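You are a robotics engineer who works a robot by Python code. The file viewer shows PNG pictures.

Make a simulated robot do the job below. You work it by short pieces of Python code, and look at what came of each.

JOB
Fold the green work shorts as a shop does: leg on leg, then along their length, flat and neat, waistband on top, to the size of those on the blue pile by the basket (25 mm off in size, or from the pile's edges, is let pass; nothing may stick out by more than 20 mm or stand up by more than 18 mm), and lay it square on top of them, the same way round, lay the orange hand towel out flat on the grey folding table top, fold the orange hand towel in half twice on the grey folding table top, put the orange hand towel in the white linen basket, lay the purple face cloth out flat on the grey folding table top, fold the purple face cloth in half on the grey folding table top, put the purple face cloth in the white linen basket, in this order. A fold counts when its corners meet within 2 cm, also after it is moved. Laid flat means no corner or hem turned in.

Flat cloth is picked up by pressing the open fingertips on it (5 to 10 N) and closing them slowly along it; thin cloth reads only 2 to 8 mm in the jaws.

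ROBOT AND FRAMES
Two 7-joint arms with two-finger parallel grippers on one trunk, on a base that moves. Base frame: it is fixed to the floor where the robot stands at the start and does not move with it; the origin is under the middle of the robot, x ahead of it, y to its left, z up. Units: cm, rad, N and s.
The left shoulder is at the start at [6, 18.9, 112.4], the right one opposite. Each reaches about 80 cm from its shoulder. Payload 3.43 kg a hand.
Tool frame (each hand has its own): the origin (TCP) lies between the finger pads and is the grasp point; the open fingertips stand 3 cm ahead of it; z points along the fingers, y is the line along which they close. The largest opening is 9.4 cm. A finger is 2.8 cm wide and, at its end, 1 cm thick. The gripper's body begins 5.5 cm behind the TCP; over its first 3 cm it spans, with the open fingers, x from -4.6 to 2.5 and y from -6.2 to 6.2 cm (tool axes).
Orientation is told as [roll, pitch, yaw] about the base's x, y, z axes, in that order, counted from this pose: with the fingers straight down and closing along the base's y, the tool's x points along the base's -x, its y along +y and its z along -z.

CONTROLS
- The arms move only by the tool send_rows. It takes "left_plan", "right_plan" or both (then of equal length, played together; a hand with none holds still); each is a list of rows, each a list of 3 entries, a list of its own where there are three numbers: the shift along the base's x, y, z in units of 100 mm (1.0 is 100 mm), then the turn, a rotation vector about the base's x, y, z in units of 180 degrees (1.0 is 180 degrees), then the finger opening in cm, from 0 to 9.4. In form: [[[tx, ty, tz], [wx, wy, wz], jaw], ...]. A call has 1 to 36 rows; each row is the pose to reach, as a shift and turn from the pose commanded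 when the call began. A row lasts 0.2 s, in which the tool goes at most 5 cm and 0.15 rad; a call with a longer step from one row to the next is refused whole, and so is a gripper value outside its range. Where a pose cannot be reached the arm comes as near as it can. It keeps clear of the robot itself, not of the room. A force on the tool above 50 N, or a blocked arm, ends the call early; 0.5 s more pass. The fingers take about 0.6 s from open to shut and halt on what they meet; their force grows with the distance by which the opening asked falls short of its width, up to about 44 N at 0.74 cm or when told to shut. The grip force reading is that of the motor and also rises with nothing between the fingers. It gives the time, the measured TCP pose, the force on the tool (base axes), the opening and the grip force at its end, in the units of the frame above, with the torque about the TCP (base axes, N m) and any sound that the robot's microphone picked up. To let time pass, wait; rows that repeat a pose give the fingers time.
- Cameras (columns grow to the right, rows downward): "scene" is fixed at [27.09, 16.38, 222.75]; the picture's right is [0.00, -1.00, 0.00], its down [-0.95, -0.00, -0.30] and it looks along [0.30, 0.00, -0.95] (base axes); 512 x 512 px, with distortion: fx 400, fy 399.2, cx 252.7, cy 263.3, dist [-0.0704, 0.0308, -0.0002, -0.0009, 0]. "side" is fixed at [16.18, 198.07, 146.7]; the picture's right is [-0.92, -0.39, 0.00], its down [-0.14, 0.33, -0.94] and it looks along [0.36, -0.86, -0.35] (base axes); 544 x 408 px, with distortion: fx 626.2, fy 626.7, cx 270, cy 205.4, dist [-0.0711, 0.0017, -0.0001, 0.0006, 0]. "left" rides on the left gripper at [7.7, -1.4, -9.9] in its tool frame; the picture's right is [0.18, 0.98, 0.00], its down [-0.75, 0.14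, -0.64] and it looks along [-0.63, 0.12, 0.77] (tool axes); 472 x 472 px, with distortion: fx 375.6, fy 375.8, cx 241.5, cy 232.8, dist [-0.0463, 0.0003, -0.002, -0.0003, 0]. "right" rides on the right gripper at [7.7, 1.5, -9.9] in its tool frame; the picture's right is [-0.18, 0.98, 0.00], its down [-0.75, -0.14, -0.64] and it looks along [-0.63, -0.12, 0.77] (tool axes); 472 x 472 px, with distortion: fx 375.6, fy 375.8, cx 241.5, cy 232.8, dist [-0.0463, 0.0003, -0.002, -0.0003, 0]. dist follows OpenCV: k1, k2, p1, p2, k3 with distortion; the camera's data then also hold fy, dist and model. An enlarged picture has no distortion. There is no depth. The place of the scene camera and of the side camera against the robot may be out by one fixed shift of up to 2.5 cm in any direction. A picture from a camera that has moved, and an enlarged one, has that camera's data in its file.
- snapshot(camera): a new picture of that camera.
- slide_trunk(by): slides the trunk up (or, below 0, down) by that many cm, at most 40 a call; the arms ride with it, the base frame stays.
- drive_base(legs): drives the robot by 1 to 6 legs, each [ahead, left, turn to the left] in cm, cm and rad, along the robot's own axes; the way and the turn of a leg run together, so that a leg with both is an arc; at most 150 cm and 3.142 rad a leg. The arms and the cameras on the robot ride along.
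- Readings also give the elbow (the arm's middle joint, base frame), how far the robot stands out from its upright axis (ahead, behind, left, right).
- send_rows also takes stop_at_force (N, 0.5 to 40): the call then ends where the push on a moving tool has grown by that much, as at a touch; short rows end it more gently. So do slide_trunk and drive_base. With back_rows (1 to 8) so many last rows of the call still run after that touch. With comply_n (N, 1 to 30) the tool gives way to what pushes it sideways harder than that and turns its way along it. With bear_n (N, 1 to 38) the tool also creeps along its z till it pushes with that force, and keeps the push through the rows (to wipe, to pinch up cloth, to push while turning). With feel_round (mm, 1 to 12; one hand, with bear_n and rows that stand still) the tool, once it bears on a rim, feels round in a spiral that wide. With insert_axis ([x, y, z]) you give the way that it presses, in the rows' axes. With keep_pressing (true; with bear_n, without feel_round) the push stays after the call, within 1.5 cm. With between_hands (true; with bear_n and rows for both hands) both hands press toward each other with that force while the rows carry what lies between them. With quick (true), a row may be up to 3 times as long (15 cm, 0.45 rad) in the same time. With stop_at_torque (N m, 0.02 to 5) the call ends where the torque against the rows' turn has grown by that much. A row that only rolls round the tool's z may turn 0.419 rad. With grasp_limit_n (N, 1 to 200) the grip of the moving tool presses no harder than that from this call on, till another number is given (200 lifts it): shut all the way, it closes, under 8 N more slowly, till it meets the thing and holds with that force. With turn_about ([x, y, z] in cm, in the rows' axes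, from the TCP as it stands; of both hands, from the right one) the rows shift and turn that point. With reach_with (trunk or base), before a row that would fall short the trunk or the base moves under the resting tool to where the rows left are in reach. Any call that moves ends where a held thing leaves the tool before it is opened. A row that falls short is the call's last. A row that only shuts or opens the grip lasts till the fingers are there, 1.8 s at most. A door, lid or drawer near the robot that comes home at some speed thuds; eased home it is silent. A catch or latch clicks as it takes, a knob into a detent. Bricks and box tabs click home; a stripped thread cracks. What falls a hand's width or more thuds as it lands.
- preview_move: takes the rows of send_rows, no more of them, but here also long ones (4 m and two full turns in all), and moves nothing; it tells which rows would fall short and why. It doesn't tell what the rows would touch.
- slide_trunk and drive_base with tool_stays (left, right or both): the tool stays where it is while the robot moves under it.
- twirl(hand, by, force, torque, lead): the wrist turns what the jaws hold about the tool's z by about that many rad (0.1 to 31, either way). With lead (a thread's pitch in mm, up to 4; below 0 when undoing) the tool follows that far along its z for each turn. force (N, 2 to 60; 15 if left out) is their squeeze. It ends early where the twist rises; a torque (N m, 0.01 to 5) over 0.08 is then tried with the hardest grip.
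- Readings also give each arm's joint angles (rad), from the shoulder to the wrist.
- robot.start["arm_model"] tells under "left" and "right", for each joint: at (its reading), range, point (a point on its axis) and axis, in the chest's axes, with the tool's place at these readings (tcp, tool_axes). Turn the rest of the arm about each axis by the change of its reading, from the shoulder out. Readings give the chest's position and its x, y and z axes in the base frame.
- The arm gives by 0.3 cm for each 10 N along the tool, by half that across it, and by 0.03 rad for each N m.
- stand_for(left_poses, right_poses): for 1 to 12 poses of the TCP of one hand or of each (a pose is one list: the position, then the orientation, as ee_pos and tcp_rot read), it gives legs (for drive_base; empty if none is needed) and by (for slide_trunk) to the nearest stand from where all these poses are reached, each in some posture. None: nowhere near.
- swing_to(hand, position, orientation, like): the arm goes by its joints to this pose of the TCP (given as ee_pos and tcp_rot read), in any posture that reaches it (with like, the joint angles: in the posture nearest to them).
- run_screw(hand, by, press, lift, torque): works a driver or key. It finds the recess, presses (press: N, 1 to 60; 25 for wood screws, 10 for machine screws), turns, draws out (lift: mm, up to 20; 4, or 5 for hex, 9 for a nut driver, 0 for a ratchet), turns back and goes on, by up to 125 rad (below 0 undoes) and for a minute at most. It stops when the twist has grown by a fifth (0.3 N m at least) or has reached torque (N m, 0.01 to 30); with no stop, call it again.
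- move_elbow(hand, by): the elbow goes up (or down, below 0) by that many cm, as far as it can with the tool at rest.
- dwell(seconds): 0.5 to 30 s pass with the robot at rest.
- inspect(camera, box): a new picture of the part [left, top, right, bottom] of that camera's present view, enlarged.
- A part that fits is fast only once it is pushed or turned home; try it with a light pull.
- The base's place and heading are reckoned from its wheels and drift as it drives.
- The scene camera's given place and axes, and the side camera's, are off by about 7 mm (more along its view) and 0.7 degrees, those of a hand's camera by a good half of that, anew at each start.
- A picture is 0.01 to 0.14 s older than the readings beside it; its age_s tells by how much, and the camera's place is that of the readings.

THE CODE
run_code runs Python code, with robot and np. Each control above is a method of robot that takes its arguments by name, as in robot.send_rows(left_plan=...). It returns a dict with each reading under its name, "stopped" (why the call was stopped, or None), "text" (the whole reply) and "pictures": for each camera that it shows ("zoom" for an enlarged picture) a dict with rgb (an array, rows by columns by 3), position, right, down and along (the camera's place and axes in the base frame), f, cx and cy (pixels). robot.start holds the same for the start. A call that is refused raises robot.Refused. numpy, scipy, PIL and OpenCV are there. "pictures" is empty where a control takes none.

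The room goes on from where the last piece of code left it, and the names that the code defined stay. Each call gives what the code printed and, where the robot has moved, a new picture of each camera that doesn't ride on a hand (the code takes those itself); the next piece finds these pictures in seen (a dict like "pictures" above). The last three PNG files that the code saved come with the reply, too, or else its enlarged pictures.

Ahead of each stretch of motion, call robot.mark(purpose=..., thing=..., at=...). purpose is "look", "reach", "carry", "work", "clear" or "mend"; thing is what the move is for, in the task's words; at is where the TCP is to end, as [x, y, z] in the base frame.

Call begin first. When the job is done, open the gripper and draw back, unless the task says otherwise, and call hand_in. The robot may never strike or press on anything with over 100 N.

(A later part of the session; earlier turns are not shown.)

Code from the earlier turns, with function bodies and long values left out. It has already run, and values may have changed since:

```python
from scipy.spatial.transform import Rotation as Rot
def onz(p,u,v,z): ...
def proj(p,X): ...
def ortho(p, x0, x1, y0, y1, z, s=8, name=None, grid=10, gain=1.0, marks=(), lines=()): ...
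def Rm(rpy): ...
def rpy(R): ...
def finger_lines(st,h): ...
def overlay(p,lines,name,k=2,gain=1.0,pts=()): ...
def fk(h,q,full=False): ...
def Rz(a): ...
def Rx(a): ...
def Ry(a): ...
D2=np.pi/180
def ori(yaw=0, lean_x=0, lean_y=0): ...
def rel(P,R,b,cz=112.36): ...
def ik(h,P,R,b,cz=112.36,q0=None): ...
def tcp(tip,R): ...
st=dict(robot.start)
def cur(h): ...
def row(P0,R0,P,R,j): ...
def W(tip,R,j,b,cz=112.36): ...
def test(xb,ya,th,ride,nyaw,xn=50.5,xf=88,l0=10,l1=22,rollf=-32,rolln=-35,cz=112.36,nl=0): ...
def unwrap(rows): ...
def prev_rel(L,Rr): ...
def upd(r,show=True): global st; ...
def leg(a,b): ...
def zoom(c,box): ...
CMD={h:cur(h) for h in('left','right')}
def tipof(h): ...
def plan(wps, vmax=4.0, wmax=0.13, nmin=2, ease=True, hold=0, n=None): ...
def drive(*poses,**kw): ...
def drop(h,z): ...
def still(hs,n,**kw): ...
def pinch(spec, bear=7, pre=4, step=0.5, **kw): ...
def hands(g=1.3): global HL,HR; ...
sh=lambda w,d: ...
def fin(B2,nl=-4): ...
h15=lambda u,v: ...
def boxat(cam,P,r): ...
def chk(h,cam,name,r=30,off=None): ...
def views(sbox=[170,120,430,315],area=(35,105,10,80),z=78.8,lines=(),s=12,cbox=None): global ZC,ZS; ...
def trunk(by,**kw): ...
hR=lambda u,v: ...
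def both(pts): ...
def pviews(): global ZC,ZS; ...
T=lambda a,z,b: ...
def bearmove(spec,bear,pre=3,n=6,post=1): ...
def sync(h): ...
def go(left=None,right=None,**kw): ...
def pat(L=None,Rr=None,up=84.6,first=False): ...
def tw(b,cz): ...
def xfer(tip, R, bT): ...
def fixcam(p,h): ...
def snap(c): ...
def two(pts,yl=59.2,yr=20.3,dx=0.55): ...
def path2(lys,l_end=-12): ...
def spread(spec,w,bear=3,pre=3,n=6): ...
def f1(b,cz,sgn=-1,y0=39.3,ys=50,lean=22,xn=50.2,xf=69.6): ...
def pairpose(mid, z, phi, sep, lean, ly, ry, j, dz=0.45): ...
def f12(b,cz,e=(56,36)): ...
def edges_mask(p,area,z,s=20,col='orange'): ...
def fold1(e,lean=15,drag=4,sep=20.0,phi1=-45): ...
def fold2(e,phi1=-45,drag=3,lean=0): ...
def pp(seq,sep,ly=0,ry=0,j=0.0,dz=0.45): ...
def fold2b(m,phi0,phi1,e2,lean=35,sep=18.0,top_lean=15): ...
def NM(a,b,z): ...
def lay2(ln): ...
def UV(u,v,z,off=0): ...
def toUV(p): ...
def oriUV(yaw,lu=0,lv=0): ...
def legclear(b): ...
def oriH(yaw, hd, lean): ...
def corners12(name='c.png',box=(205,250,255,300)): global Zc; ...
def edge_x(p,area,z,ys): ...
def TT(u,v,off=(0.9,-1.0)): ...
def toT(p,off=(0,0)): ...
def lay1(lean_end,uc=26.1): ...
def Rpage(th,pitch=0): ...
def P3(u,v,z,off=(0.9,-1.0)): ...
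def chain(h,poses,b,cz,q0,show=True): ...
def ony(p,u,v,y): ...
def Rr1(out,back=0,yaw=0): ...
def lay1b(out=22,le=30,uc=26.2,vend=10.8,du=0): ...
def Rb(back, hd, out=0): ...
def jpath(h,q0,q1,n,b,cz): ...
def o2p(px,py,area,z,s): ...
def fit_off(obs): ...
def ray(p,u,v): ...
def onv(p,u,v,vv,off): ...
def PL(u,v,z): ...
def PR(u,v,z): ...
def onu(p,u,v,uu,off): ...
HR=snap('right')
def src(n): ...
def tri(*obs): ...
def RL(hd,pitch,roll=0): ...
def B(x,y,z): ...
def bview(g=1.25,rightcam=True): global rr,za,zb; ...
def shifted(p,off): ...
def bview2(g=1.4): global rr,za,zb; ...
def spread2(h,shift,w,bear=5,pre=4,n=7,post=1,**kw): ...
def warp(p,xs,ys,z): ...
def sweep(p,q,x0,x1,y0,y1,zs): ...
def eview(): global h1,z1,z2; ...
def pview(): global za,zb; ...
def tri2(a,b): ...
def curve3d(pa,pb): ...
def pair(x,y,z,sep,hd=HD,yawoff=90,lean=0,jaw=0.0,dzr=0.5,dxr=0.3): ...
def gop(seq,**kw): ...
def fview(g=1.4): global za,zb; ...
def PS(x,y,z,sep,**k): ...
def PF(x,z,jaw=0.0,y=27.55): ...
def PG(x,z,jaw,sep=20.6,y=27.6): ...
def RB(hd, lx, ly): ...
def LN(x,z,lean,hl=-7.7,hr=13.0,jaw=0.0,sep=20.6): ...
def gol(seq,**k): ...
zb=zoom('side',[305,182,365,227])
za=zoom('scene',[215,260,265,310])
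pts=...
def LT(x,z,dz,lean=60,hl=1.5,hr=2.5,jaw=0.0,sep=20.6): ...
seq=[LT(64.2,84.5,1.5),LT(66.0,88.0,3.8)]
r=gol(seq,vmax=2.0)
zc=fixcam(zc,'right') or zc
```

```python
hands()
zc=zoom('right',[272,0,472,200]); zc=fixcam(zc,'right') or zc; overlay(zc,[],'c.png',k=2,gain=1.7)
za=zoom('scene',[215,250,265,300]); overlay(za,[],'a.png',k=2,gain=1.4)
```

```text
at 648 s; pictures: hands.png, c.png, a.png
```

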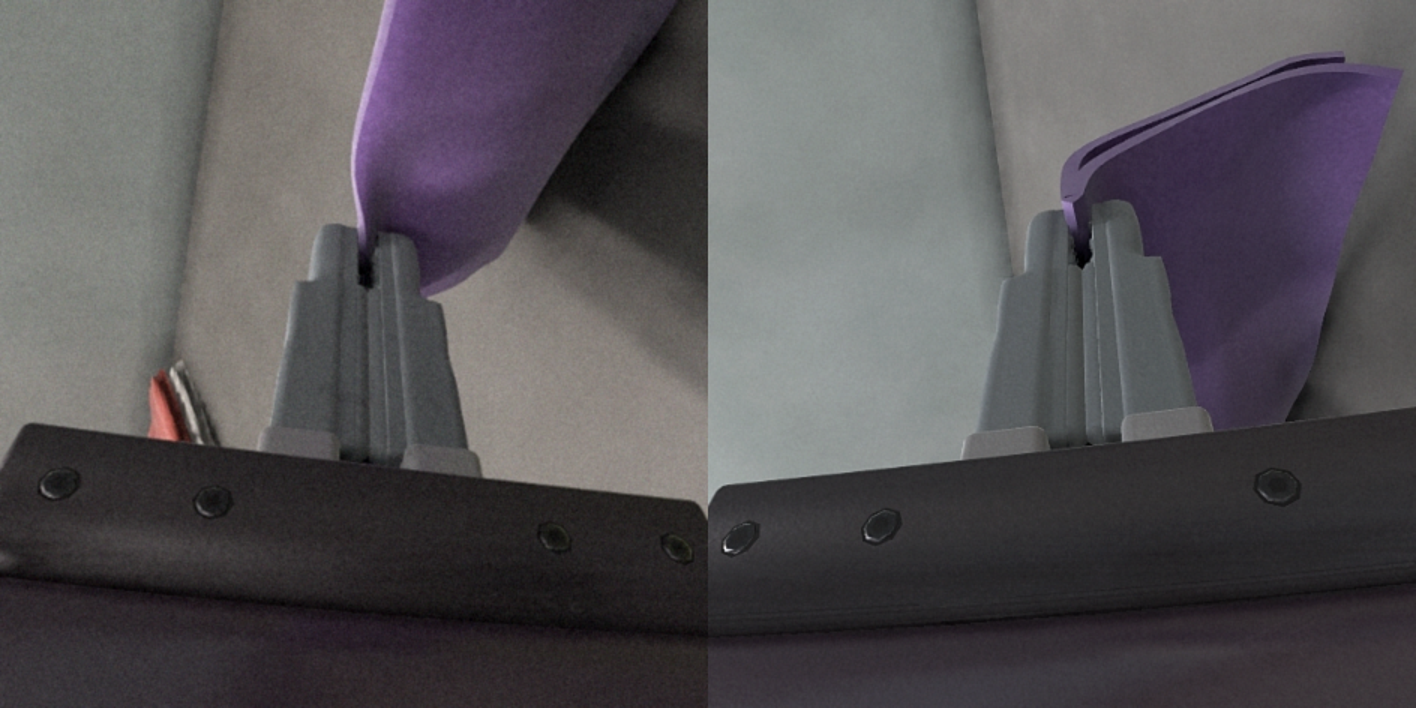

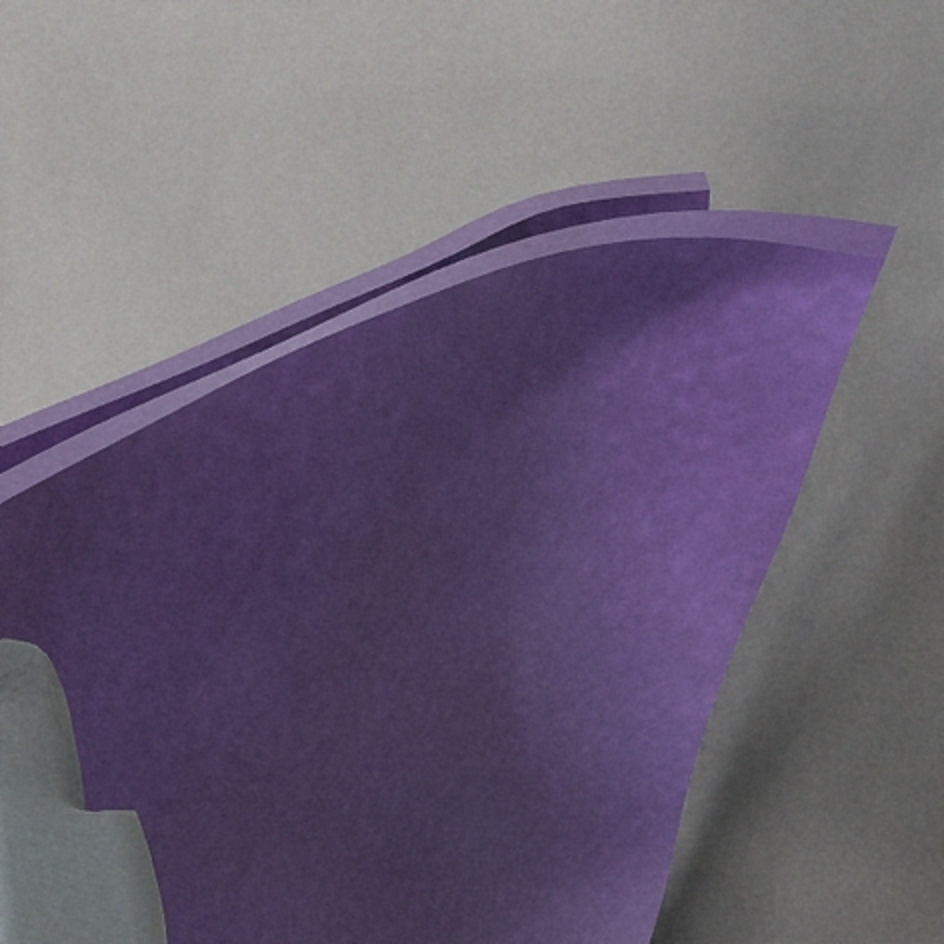

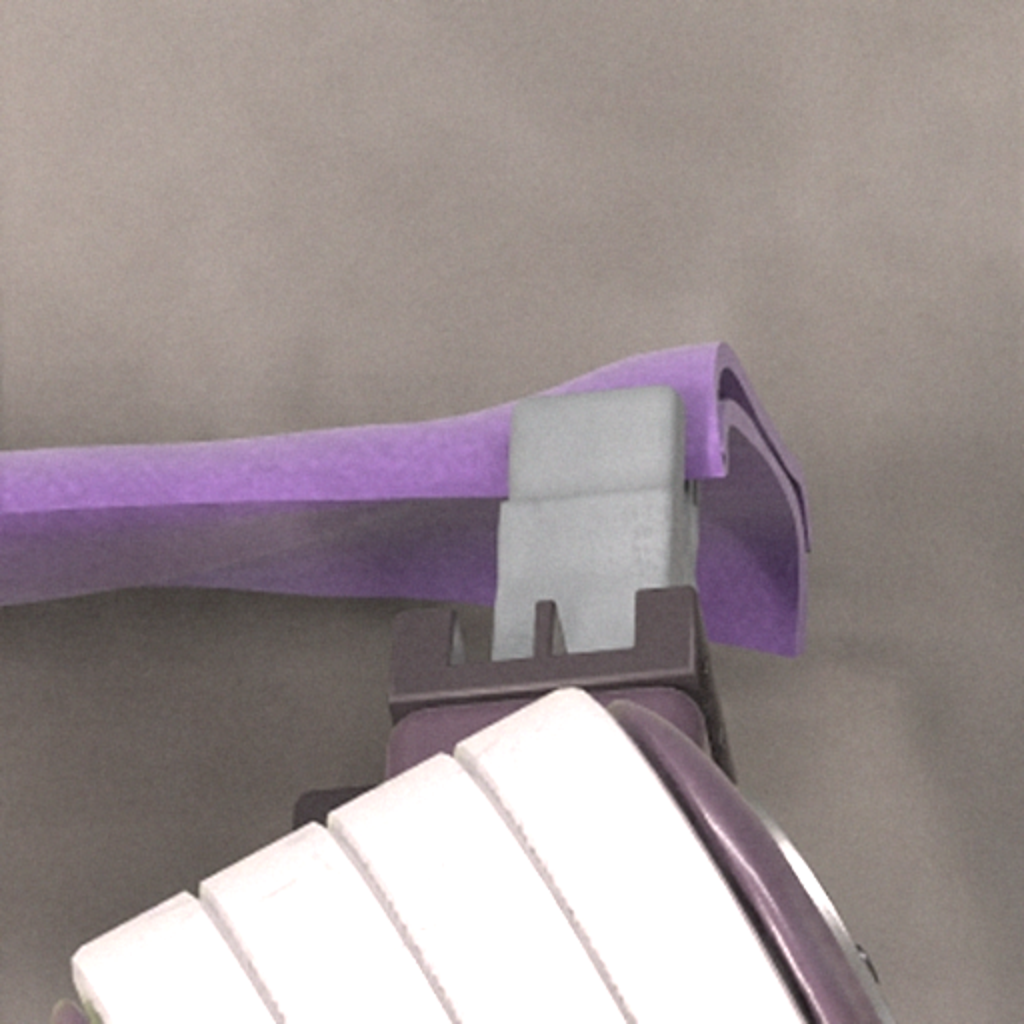

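```python
zo=fixcam(zc,'right') if False else None
seq=[LT(63.8,85.6,5.5),LT(61.3,84.3,4.8)]
gol(seq+[LT(58.0,82.5,2.5),LT(54.5,80.3,0)],dry=True)
r=gol(seq,vmax=2.5); print(r['stopped'])
hands()
zb=zoom('side',[285,150,425,255]); overlay(zb,[],'b.png',k=2,gain=1.6)
za=zoom('scene',[170,240,280,330]); overlay(za,[],'a.png',k=2,gain=1.4)
```

```text
PREVIEW 6 rows: every row is in reach
t 649.8 stopped: None base [16.96, 25.32, 0.06] cz [17.2, 25.63, 123.46]
  left tip [60.93 37.98 84.4 ] rot [-1.039, 0.171, 1.6] F [0.5, 0.4, 1.4] jaw 0.39 grip 44.0
  right tip [61.85 17.93 89.21] rot [-1.039, 0.161, 1.611] F [-0.5, 0.6, -1.7] jaw 0.39 grip 44.1
  extra {"left joints allow a turn about the tool's z of": [4.887, -1.047], "right joints allow a turn about the tool's z of": [4.712, -1.396]}
None
at 650 s; pictures: scene, side, hands.png, b.png, a.png
```

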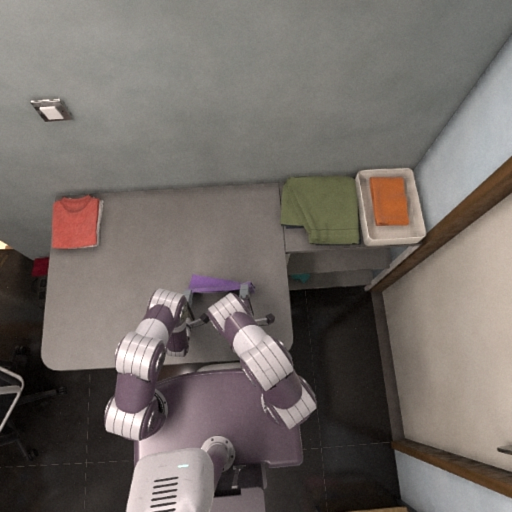

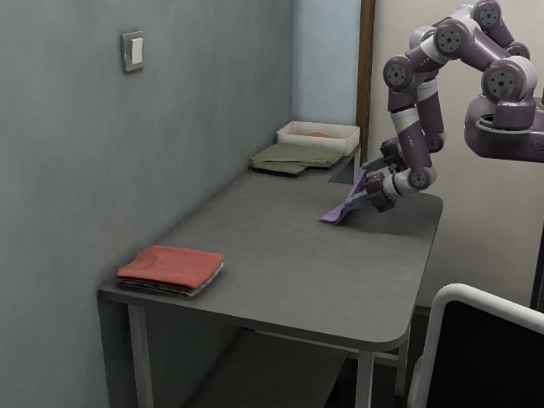

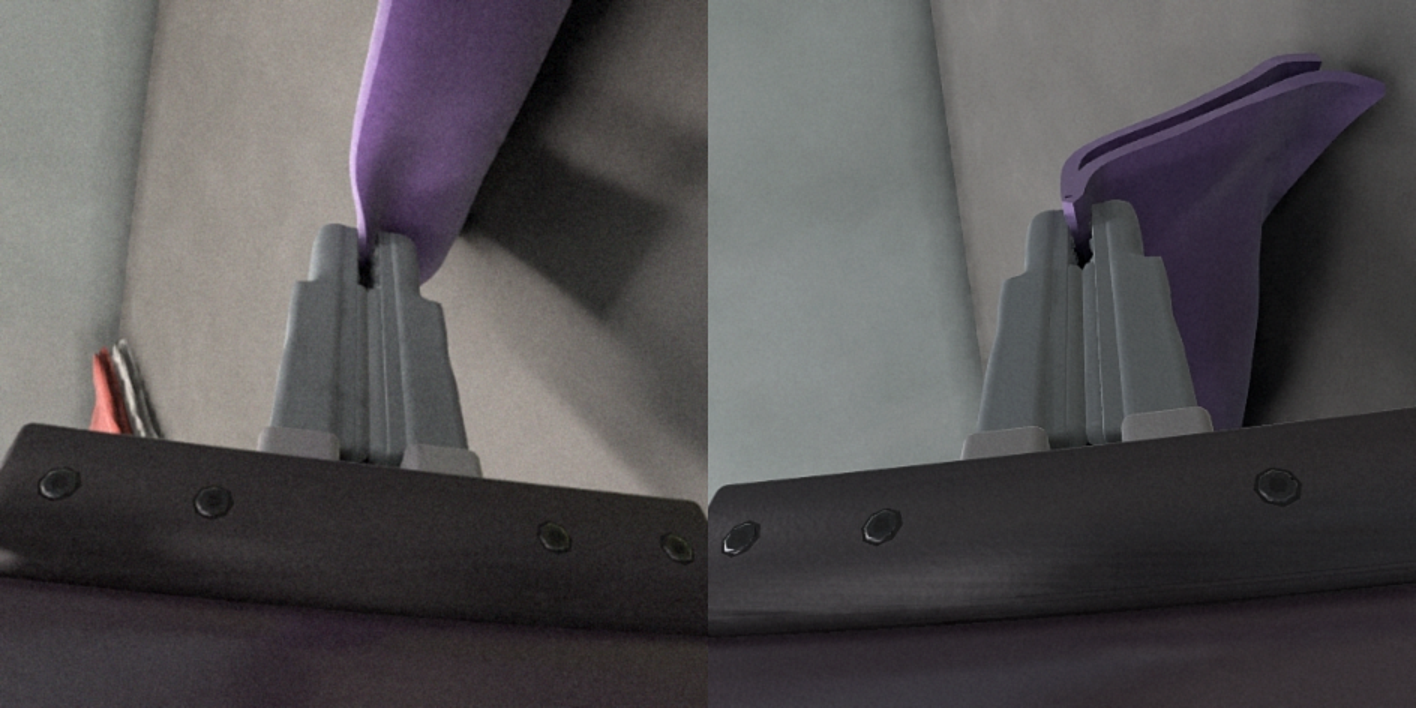

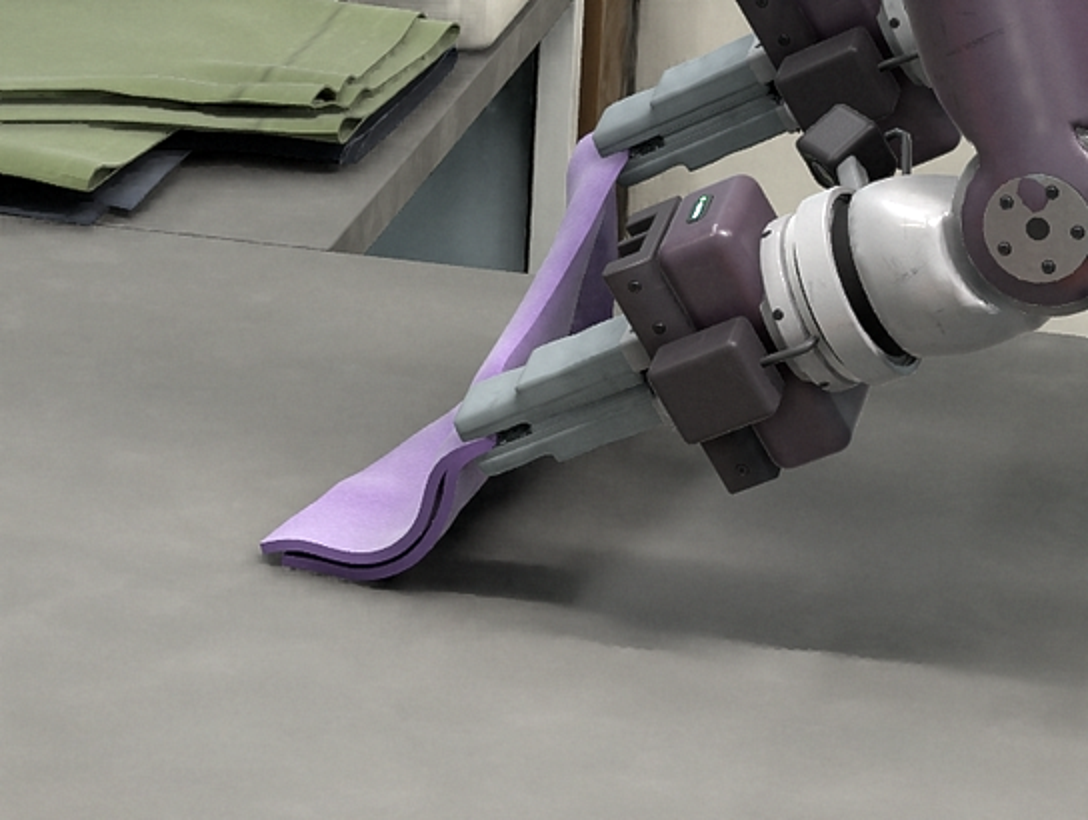

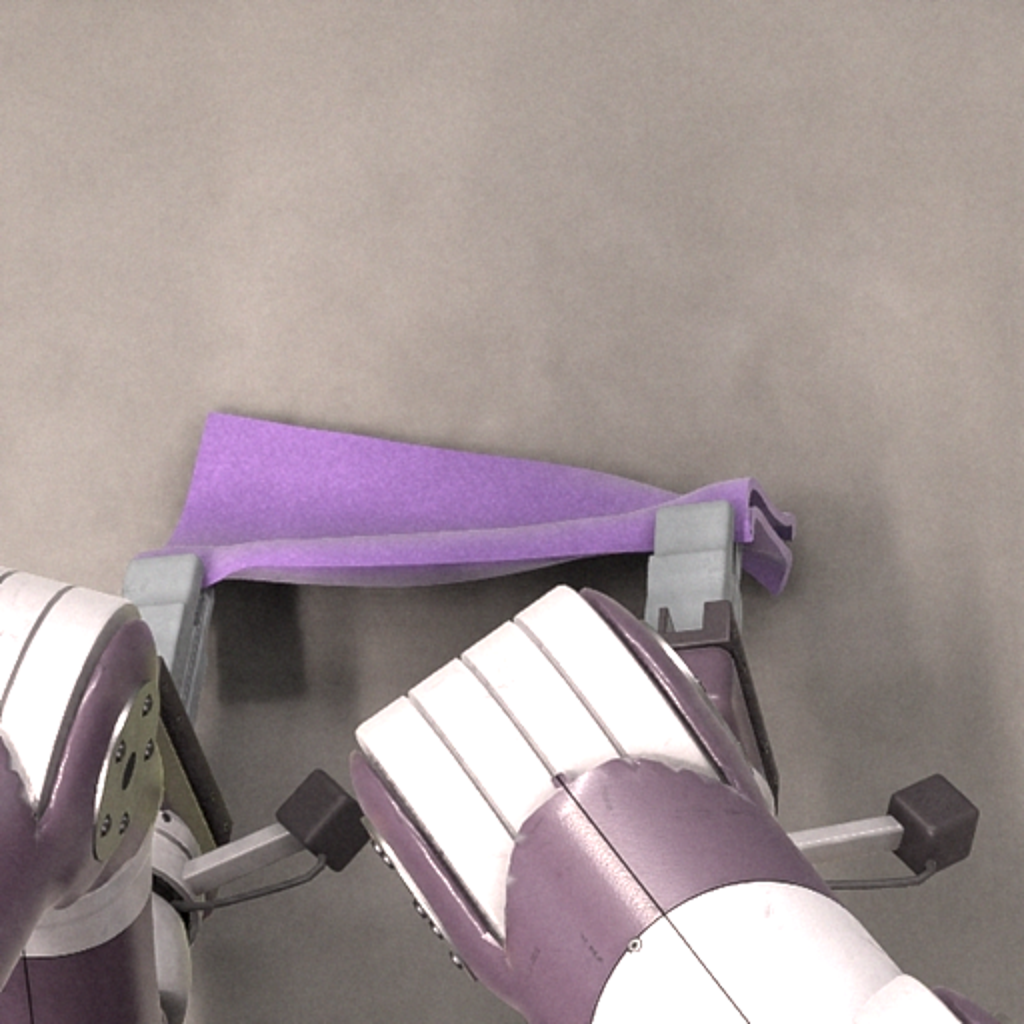

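```python
zc=zoom('right',[312,10,472,170]); zc=fixcam(zc,'right') or zc; overlay(zc,[],'c.png',k=2,gain=1.9)
za=zoom('scene',[232,272,268,308]); overlay(za,[],'a.png',k=2,gain=1.5)
```

```text
at 650 s; pictures: c.png, a.png
```

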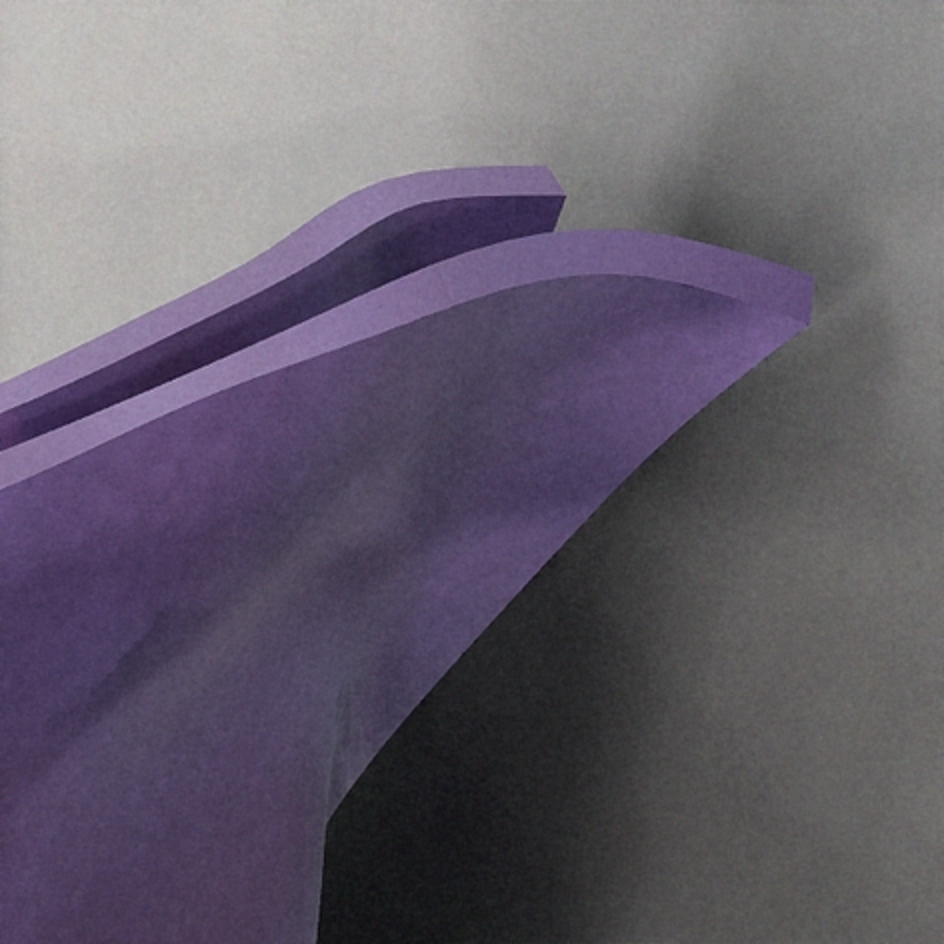

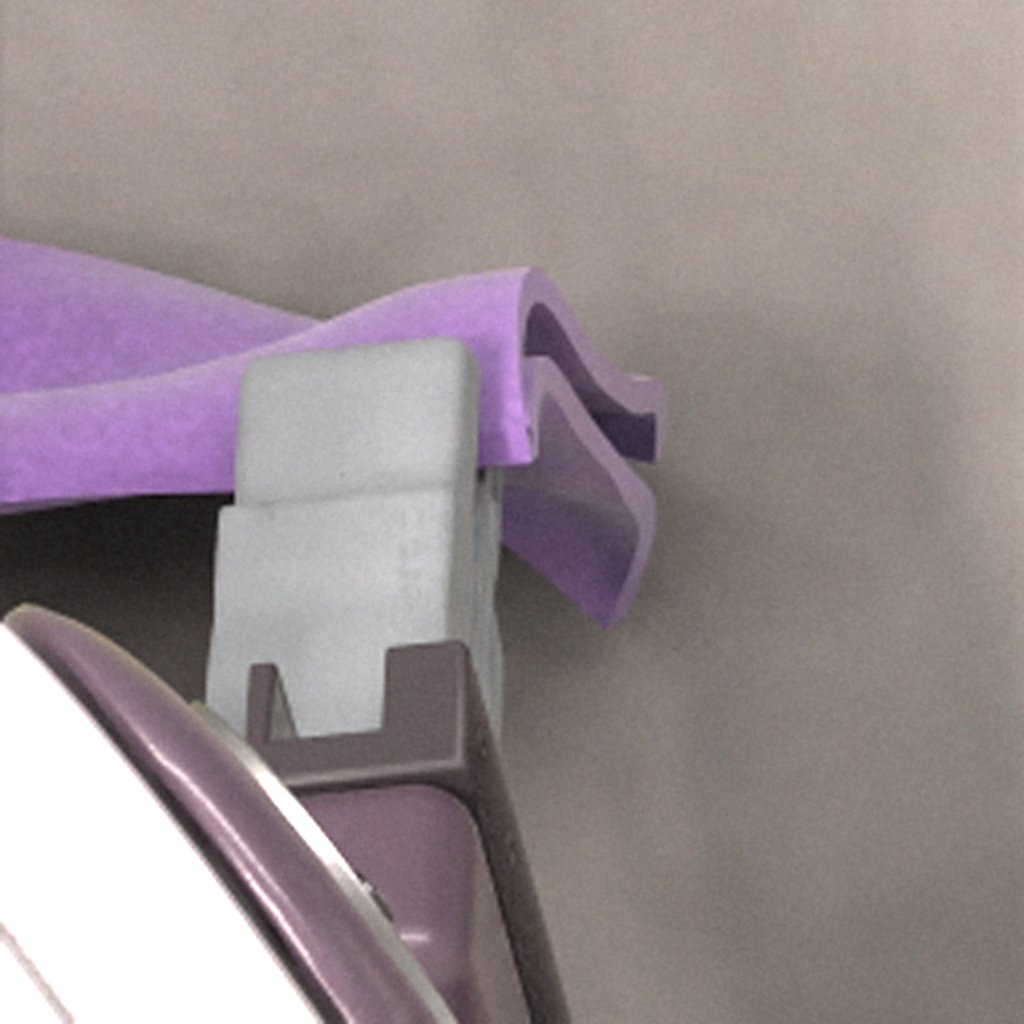

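```python
zs=shifted(zc,(1.1,-1.2,-0.1))
print('bot',tri((za,611/2,622/2),(zs,811/2,300/2)))
print('top',tri((za,658/2,455/2),(zs,556/2,181/2)))
print('botbend',tri((za,648/2,505/2),(zs,570/2,255/2)))
print('fold',tri((za,530/2,455/2),(shifted(HR,(1.1,-1.2,-0.1)),(1069-708)/1.5,200/1.5)))
for uv in[(810,325),(640,465),(450,670),(328,820),(320,940)]: print(uv,np.round(onz(zs,uv[0]/2,uv[1]/2,78.5),1))
```

```text
bot (array([60.94, 16.33, 78.16]), [0.14, 0.14])
top (array([63.03, 15.67, 78.97]), [0.08, 0.08])
botbend (array([62.08, 15.9 , 79.87]), [0.19, 0.19])
fold (array([60.22, 17.22, 90.27]), [0.02, 0.02])
(810, 325) [60.6 16.5 78.5]
(640, 465) [61.8 17.9 78.5]
(450, 670) [63.3 20.3 78.5]
(328, 820) [64.5 22.4 78.5]
(320, 940) [64.3 23.8 78.5]
at 650 s; pictures: none, as the robot has not moved
```

```python
def rows_of(h,poses):
    P0,R0_=CMD[h]; out=[]
    for t,R,j in poses:
        out.append([list(map(float,(tcp(t,R)-P0)/10)),list(map(float,Rot.from_matrix(R@R0_.T).as_rotvec()/np.pi)),float(j)])
    return out
def LTy(x,z,dz,dy,**k):
    a,b=LT(x,z,dz,**k); d=np.array([0,dy,0.])
    return (a[0]+d,a[1],a[2]),(b[0]+d,b[1],b[2])
for xe in (52,50,48,46):
    seq=[LTy(58.3,84.6,5.6,1.0),LTy(52.5,82.5,4.2,3.0),LTy(xe+1,81.3,1.2,4.0),LTy(xe,80.4,0,4.0)]
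    print(xe,robot.preview_move(left_plan=rows_of('left',[s[0] for s in seq]),right_plan=rows_of('right',[s[1] for s in seq]))['text'])
print(st['left_joint angles'],st['right_joint angles'],st['stands out'])
```

```text
52 right hand would fall short: row 2, 3, 4 (row 2: the arm would meet the robot's body; short by 4.6 cm and 0.017 rad; the last pose is in reach with the trunk moved by -30.0 cm; with reach_with the robot looks for a place from which the rows are in reach)
50 right hand would fall short: row 2, 3, 4 (row 2: the arm would meet the robot's body; short by 4.6 cm and 0.017 rad; the last pose is in reach with the trunk moved by -30.0 cm; with reach_with the robot looks for a place from which the rows are in reach)
48 left hand would fall short: row 4 (row 4: the arm would meet the other arm; short by 1.3 cm and 0.035 rad; another posture of the arm reaches the last pose; with reach_with the robot looks for a place from which the rows are in reach)
right hand would fall short: row 2, 3, 4 (row 2: the arm would meet the robot's body; short by 4.6 cm and 0.017 rad; the last pose is in reach with the trunk moved by -30.0 cm; with reach_with the robot looks for a place from which the rows are in reach)
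46 left hand would fall short: row 3, 4 (row 3: the arm would meet the other arm; short by 1.9 cm and 0.035 rad; another posture of the arm reaches the last pose; with reach_with the robot looks for a place from which the rows are in reach)
right hand would fall short: row 2, 3, 4 (row 2: the arm would meet the robot's body; short by 4.6 cm and 0.017 rad; the last pose is in reach with the trunk moved by 15.0 cm; with reach_with the robot looks for a place from which the rows are in reach)
[-0.342, 1.007, 0.972, 1.56, 0.188, -1.438, 1.852] [-0.545, 0.686, 1.159, 1.548, 0.59, -1.251, -1.595] [45.0, 26.0, 27.0, 28.0]
at 650 s; pictures: scene, side
```

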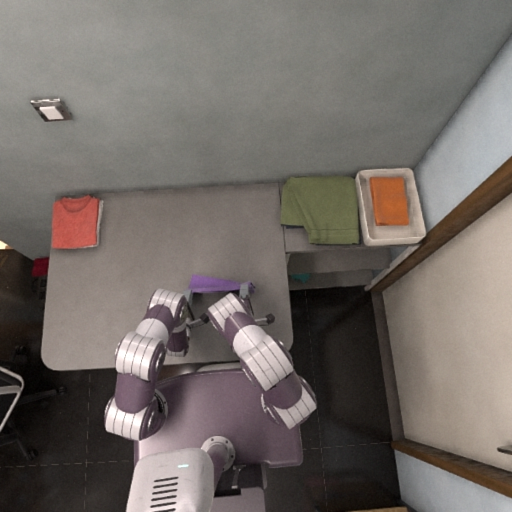

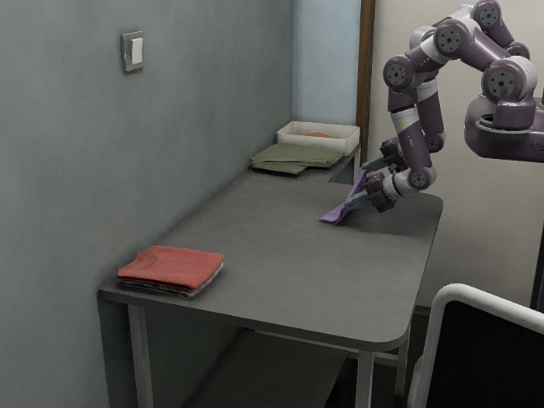

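```python
for dy in (0,-2,-4):
  for xe in (54,52,50,48):
    d=61.3-xe
    seq=[LTy(61.3-0.27*d,84.6,5.6,dy*.27),LTy(61.3-0.72*d,82.5,4.2,dy*.72),LTy(xe+0.7,81.3,1.2,dy*.95),LTy(xe,80.4,0,dy)]
    print(dy,xe,robot.preview_move(left_plan=rows_of('left',[s[0] for s in seq]),right_plan=rows_of('right',[s[1] for s in seq]))['text'][:230])
print(st['left_elbow'],st['right_elbow'])
```

```text
0 54 every row is in reach
0 52 left hand would fall short: row 3, 4 (row 3: the arm would meet the other arm; short by 1.7 cm and 0.07 rad; the last pose is in reach with the trunk moved by -30.0 cm; with reach_with the robot looks for a place from which the ro
0 50 left hand would fall short: row 3, 4 (row 3: the arm would meet the other arm; short by 2.6 cm and 0.105 rad; another posture of the arm reaches the last pose; with reach_with the robot looks for a place from which the rows are in
0 48 left hand would fall short: row 2, 3 (row 2: the arm would meet the other arm; short by 1.1 cm and 0.0 rad; another posture of the arm reaches the last pose; with reach_with the robot looks for a place from which the rows are in r
-2 54 every row is in reach
-2 52 left hand would fall short: row 3, 4 (row 3: the arm would meet the robot's body; short by 2.3 cm and 0.105 rad; the last pose is in reach with the trunk moved by -30.0 cm; with reach_with the robot looks for a place from which th
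-2 50 left hand would fall short: row 2, 3 (row 2: the arm would meet the robot's body; short by 0.4 cm and 0.0 rad; another posture of the arm reaches the last pose; with reach_with the robot looks for a place from which the rows are i
-2 48 left hand would fall short: row 2, 3 (row 2: the arm would meet the other arm; short by 3.2 cm and 0.017 rad; another posture of the arm reaches the last pose; with reach_with the robot looks for a place from which the rows are in
-4 54 every row is in reach
-4 52 left hand would fall short: row 3, 4 (row 3: the arm would meet the robot's body; short by 1.6 cm and 0.07 rad; another posture of the arm reaches the last pose; with reach_with the robot looks for a place from which the rows are 
-4 50 left hand would fall short: row 2, 3 (row 2: the arm would meet the robot's body; short by 1.0 cm and 0.0 rad; the last pose is in reach with the trunk moved by -30.0 cm; with reach_with the robot looks for a place from which the 
-4 48 left hand would fall short: row 2 (row 2: the arm would meet the other arm; short by 4.5 cm and 0.017 rad; the last pose is in reach with the trunk moved by -30.0 cm; with reach_with the robot looks for a place from which the rows
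[47.5, 37.29, 122.49] [44.21, 20.92, 128.09]
at 650 s; pictures: scene, side
```

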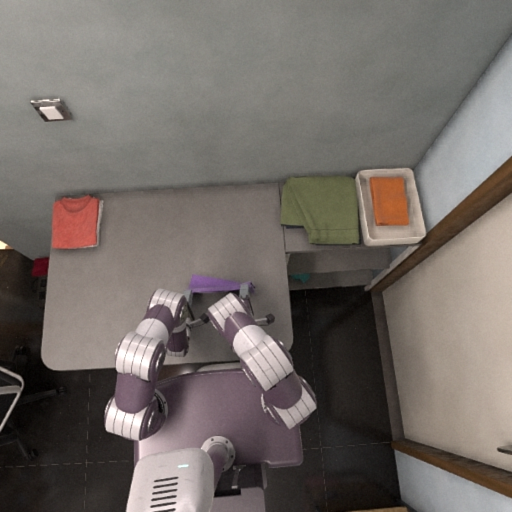

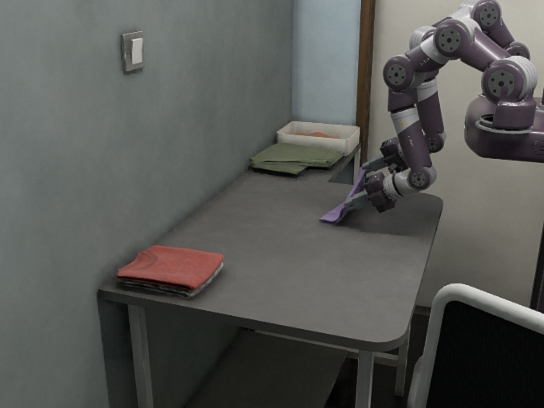

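```python
def simstrip(rows,c=1.85,curl=32,mu=0.3,damp=1.5,tau=0.08,L=11.8,N=12,lean=60,dt=2e-4,T_extra=0.8,zt=78.6,vis=0.004):
    g=981.; l=L/N
    rows=np.array(rows,float); tt=np.arange(len(rows))*0.2
    d0=np.array([np.sin(lean*D2),-np.cos(lean*D2)])
    X=np.array([rows[0]+d0*l*i for i in range(-1,2)]+[rows[0]+d0*l+np.array([0.3,-l*i]) for i in range(1,N)])
    V=np.zeros_like(X); k0=np.zeros(len(X)-2); k0[-3:]=-curl*D2/3*1.25
    kb=c**3*g/l; ks=1.5e6/l*0.6; m=l
    h=rows[0].copy(); hv=np.zeros(2); out=[]; t=-1.2; first=None
    while t<tt[-1]+T_extra:
        a=np.array([np.interp(t,tt,rows[:,0]),np.interp(t,tt,rows[:,1])])
        hv+=dt*((a-h)/tau**2-2*hv/tau); h+=dt*hv
        X[0]=h-d0*l;X[1]=h;V[0]=V[1]=hv
        E=X[1:]-X[:-1];n=np.linalg.norm(E,axis=1);U=E/n[:,None];Pn=np.c_[-U[:,1],U[:,0]]
        dV=V[1:]-V[:-1]
        f=(ks*(n-l)+150*(dV*U).sum(1))[:,None]*U
        F=np.zeros_like(X);F[:-1]+=f;F[1:]-=f
        th=np.arctan2(U[:-1,0]*U[1:,1]-U[:-1,1]*U[1:,0],(U[:-1]*U[1:]).sum(1))
        om=(dV*Pn).sum(1)/n
        M=kb*(th-k0+vis*(om[1:]-om[:-1]))
        a1=M[:,None]*Pn[:-1]/n[:-1,None];a2=M[:,None]*Pn[1:]/n[1:,None]
        F[:-2]-=a1;F[1:-1]+=a1+a2;F[2:]-=a2
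        F[:,1]-=m*g;F-=m*V*(damp if t>-0.1 else 25)
        pen=np.maximum(0,zt-X[:,1]);Nn=np.maximum(0,3e5*pen-200*V[:,1]*(pen>0))
        F[:,1]+=Nn;F[:,0]-=mu*Nn*np.tanh(V[:,0]/2)
        V+=dt*F/m;X+=dt*V;t+=dt
        if t>0.3 and first is None and pen[-1]>0 and out and max(o[1][-1,1] for o in out)>zt+0.3:
            first=(round(t,2),round(float(np.degrees(np.arctan2(U[-1,0],-U[-1,1]))),0))
        if int(t/dt)%100==0: out.append((t,X.copy()))
    return first,round(float(X[-1,0]-X[1,0]),1),out
cands={
 'slow':[(66,92),(65,91),(64,90),(62.5,89),(61,88),(59,86),(57,84),(55,81)],
 'rest':[(74,91.5),(69,91.3),(62,87.5),(57.5,83),(55.5,81),(55.3,80.6)],
 'swing':[(62,91),(65,92.3),(70,92.5),(75,92.3),(70,91.5),(62,87),(57,82.5),(55.3,80.8)],
 'swing2':[(62,91),(65,92.3),(70,92.5),(75,92.3),(69,90),(61,84.5),(56.5,81.5),(55.3,80.8)],
 'swing3':[(62,91),(65,92.3),(69.5,92.5),(74,92.3),(69.5,91),(65,88.5),(61.5,85),(58.5,82),(56,80.8)],
}
import time;t0=time.time()
for k,rw in cands.items():
    print(k,[simstrip(rw,tau=tau,damp=dp)[:2] for tau,dp in((0.06,1.0),(0.11,1.0),(0.11,6.0))],round(time.time()-t0))
```

```text
slow [((0.45, -20.0), 6.7), ((0.54, -20.0), 6.8), ((0.55, -18.0), 10.9)] 3
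rest [((0.36, -14.0), 11.2), ((0.42, -11.0), 11.2), ((0.44, -4.0), 11.2)] 6
swing [((0.97, -16.0), 11.1), ((1.03, -7.0), 11.1), ((1.06, 2.0), 11.1)] 9
swing2 [((0.91, 4.0), 11.1), ((0.96, -6.0), 11.1), ((0.98, -0.0), 11.1)] 12
swing3 [((0.97, -21.0), 6.2), ((1.04, -14.0), 11.1), ((1.07, -6.0), 11.1)] 15
at 650 s; pictures: none, as the robot has not moved
```

```python
cands={
 'short':[(61.8,90.2),(56.5,89),(55,82.5),(55,80.8)],
 'swing':[(62,89.5),(65,92),(70,92.5),(75,92.3),(70,91.5),(62,87),(57,82.5),(55.3,80.8)],
 'swing2':[(62,89.5),(65,92),(70,92.5),(75,92.3),(69,90),(61,84.5),(56.5,81.5),(55.3,80.8)],
 'swing4':[(62,89.5),(65,92),(70,92.5),(76,92.3),(68,89.5),(59,83.5),(55.8,81.3),(55.3,80.8)],
 'swing5':[(62,89.5),(65,92),(70,92.5),(77,92.3),(70,89),(60,83.5),(55.8,81.3),(55.3,80.8)],
}
t0=time.time()
for k,rw in cands.items():
    print(k,[simstrip(rw,tau=tau,damp=dp,curl=cu,mu=mu)[:2] for tau,dp,cu,mu in((0.06,1.0,45,.2),(0.11,1.0,45,.2),(0.13,4.0,45,.2),(0.09,2.0,60,.3))],round(time.time()-t0))
```

```text
short [(None, 6.9), (None, 5.4), (None, 5.3), (None, 6.7)] 3
swing [((0.98, -21.0), -1.2), ((1.04, -15.0), 6.7), ((1.07, -11.0), 11.0), ((1.02, -25.0), 11.0)] 7
swing2 [((0.92, 1.0), 11.0), ((0.97, -8.0), 11.0), ((1.0, -10.0), 11.1), ((0.95, -17.0), 11.0)] 11
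swing4 [((0.92, 10.0), 11.0), ((0.96, -2.0), 11.0), ((0.99, -5.0), 11.0), ((0.95, -10.0), 11.0)] 15
swing5 [((0.92, 11.0), 11.0), ((0.96, -0.0), 11.0), ((0.97, -5.0), 11.1), ((0.95, -8.0), 11.0)] 20
at 650 s; pictures: none, as the robot has not moved
```

```python
seq=[LT(63.0,89.0,2.4),LT(68.5,91,1.4),LT(76,91,1.2),LT(69,87.7,1.0),LT(59.3,82.8,0.6),LT(55.8,82.0,0),LT(55.8,82.0,0)]
pl=dict(left_plan=rows_of('left',[s[0] for s in seq]),right_plan=rows_of('right',[s[1] for s in seq]))
t=robot.preview_move(**pl)['text']; print(t)
if 'every row is in reach' in t:
    robot.mark(purpose='mend',thing='purple face cloth',at=[float(v) for v in tcp(seq[-1][1][0],seq[-1][1][1])])
    r=robot.send_rows(**pl,quick=True); upd(r)
    for h,s in zip(('left','right'),seq[-1]): CMD[h]=(tcp(s[0],s[1]),s[1])
    print(r['stopped'])
    hands()
    zb=zoom('side',[295,170,425,268]); overlay(zb,[],'b.png',k=2,gain=1.6)
    za=zoom('scene',[170,250,280,340]); overlay(za,[],'a.png',k=2,gain=1.4)
```

```text
every row is in reach
t 652.1 stopped: None base [16.97, 25.32, 0.06] cz [17.18, 25.6, 123.74]
  left tip [55.5  37.78 82.04] rot [-1.047, 0.009, 1.602] F [0.5, 0.7, 1.0] jaw 0.39 grip 43.9
  right tip [56.37 17.17 82.17] rot [-1.044, 0.0, 1.616] F [-0.6, 0.9, -1.5] jaw 0.39 grip 44.1
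  extra {"left joints allow a turn about the tool's z of": [0.0, -1.222], "right joints allow a turn about the tool's z of": [4.363, -1.571]}
None
at 652 s; pictures: scene, side, hands.png, b.png, a.png
```

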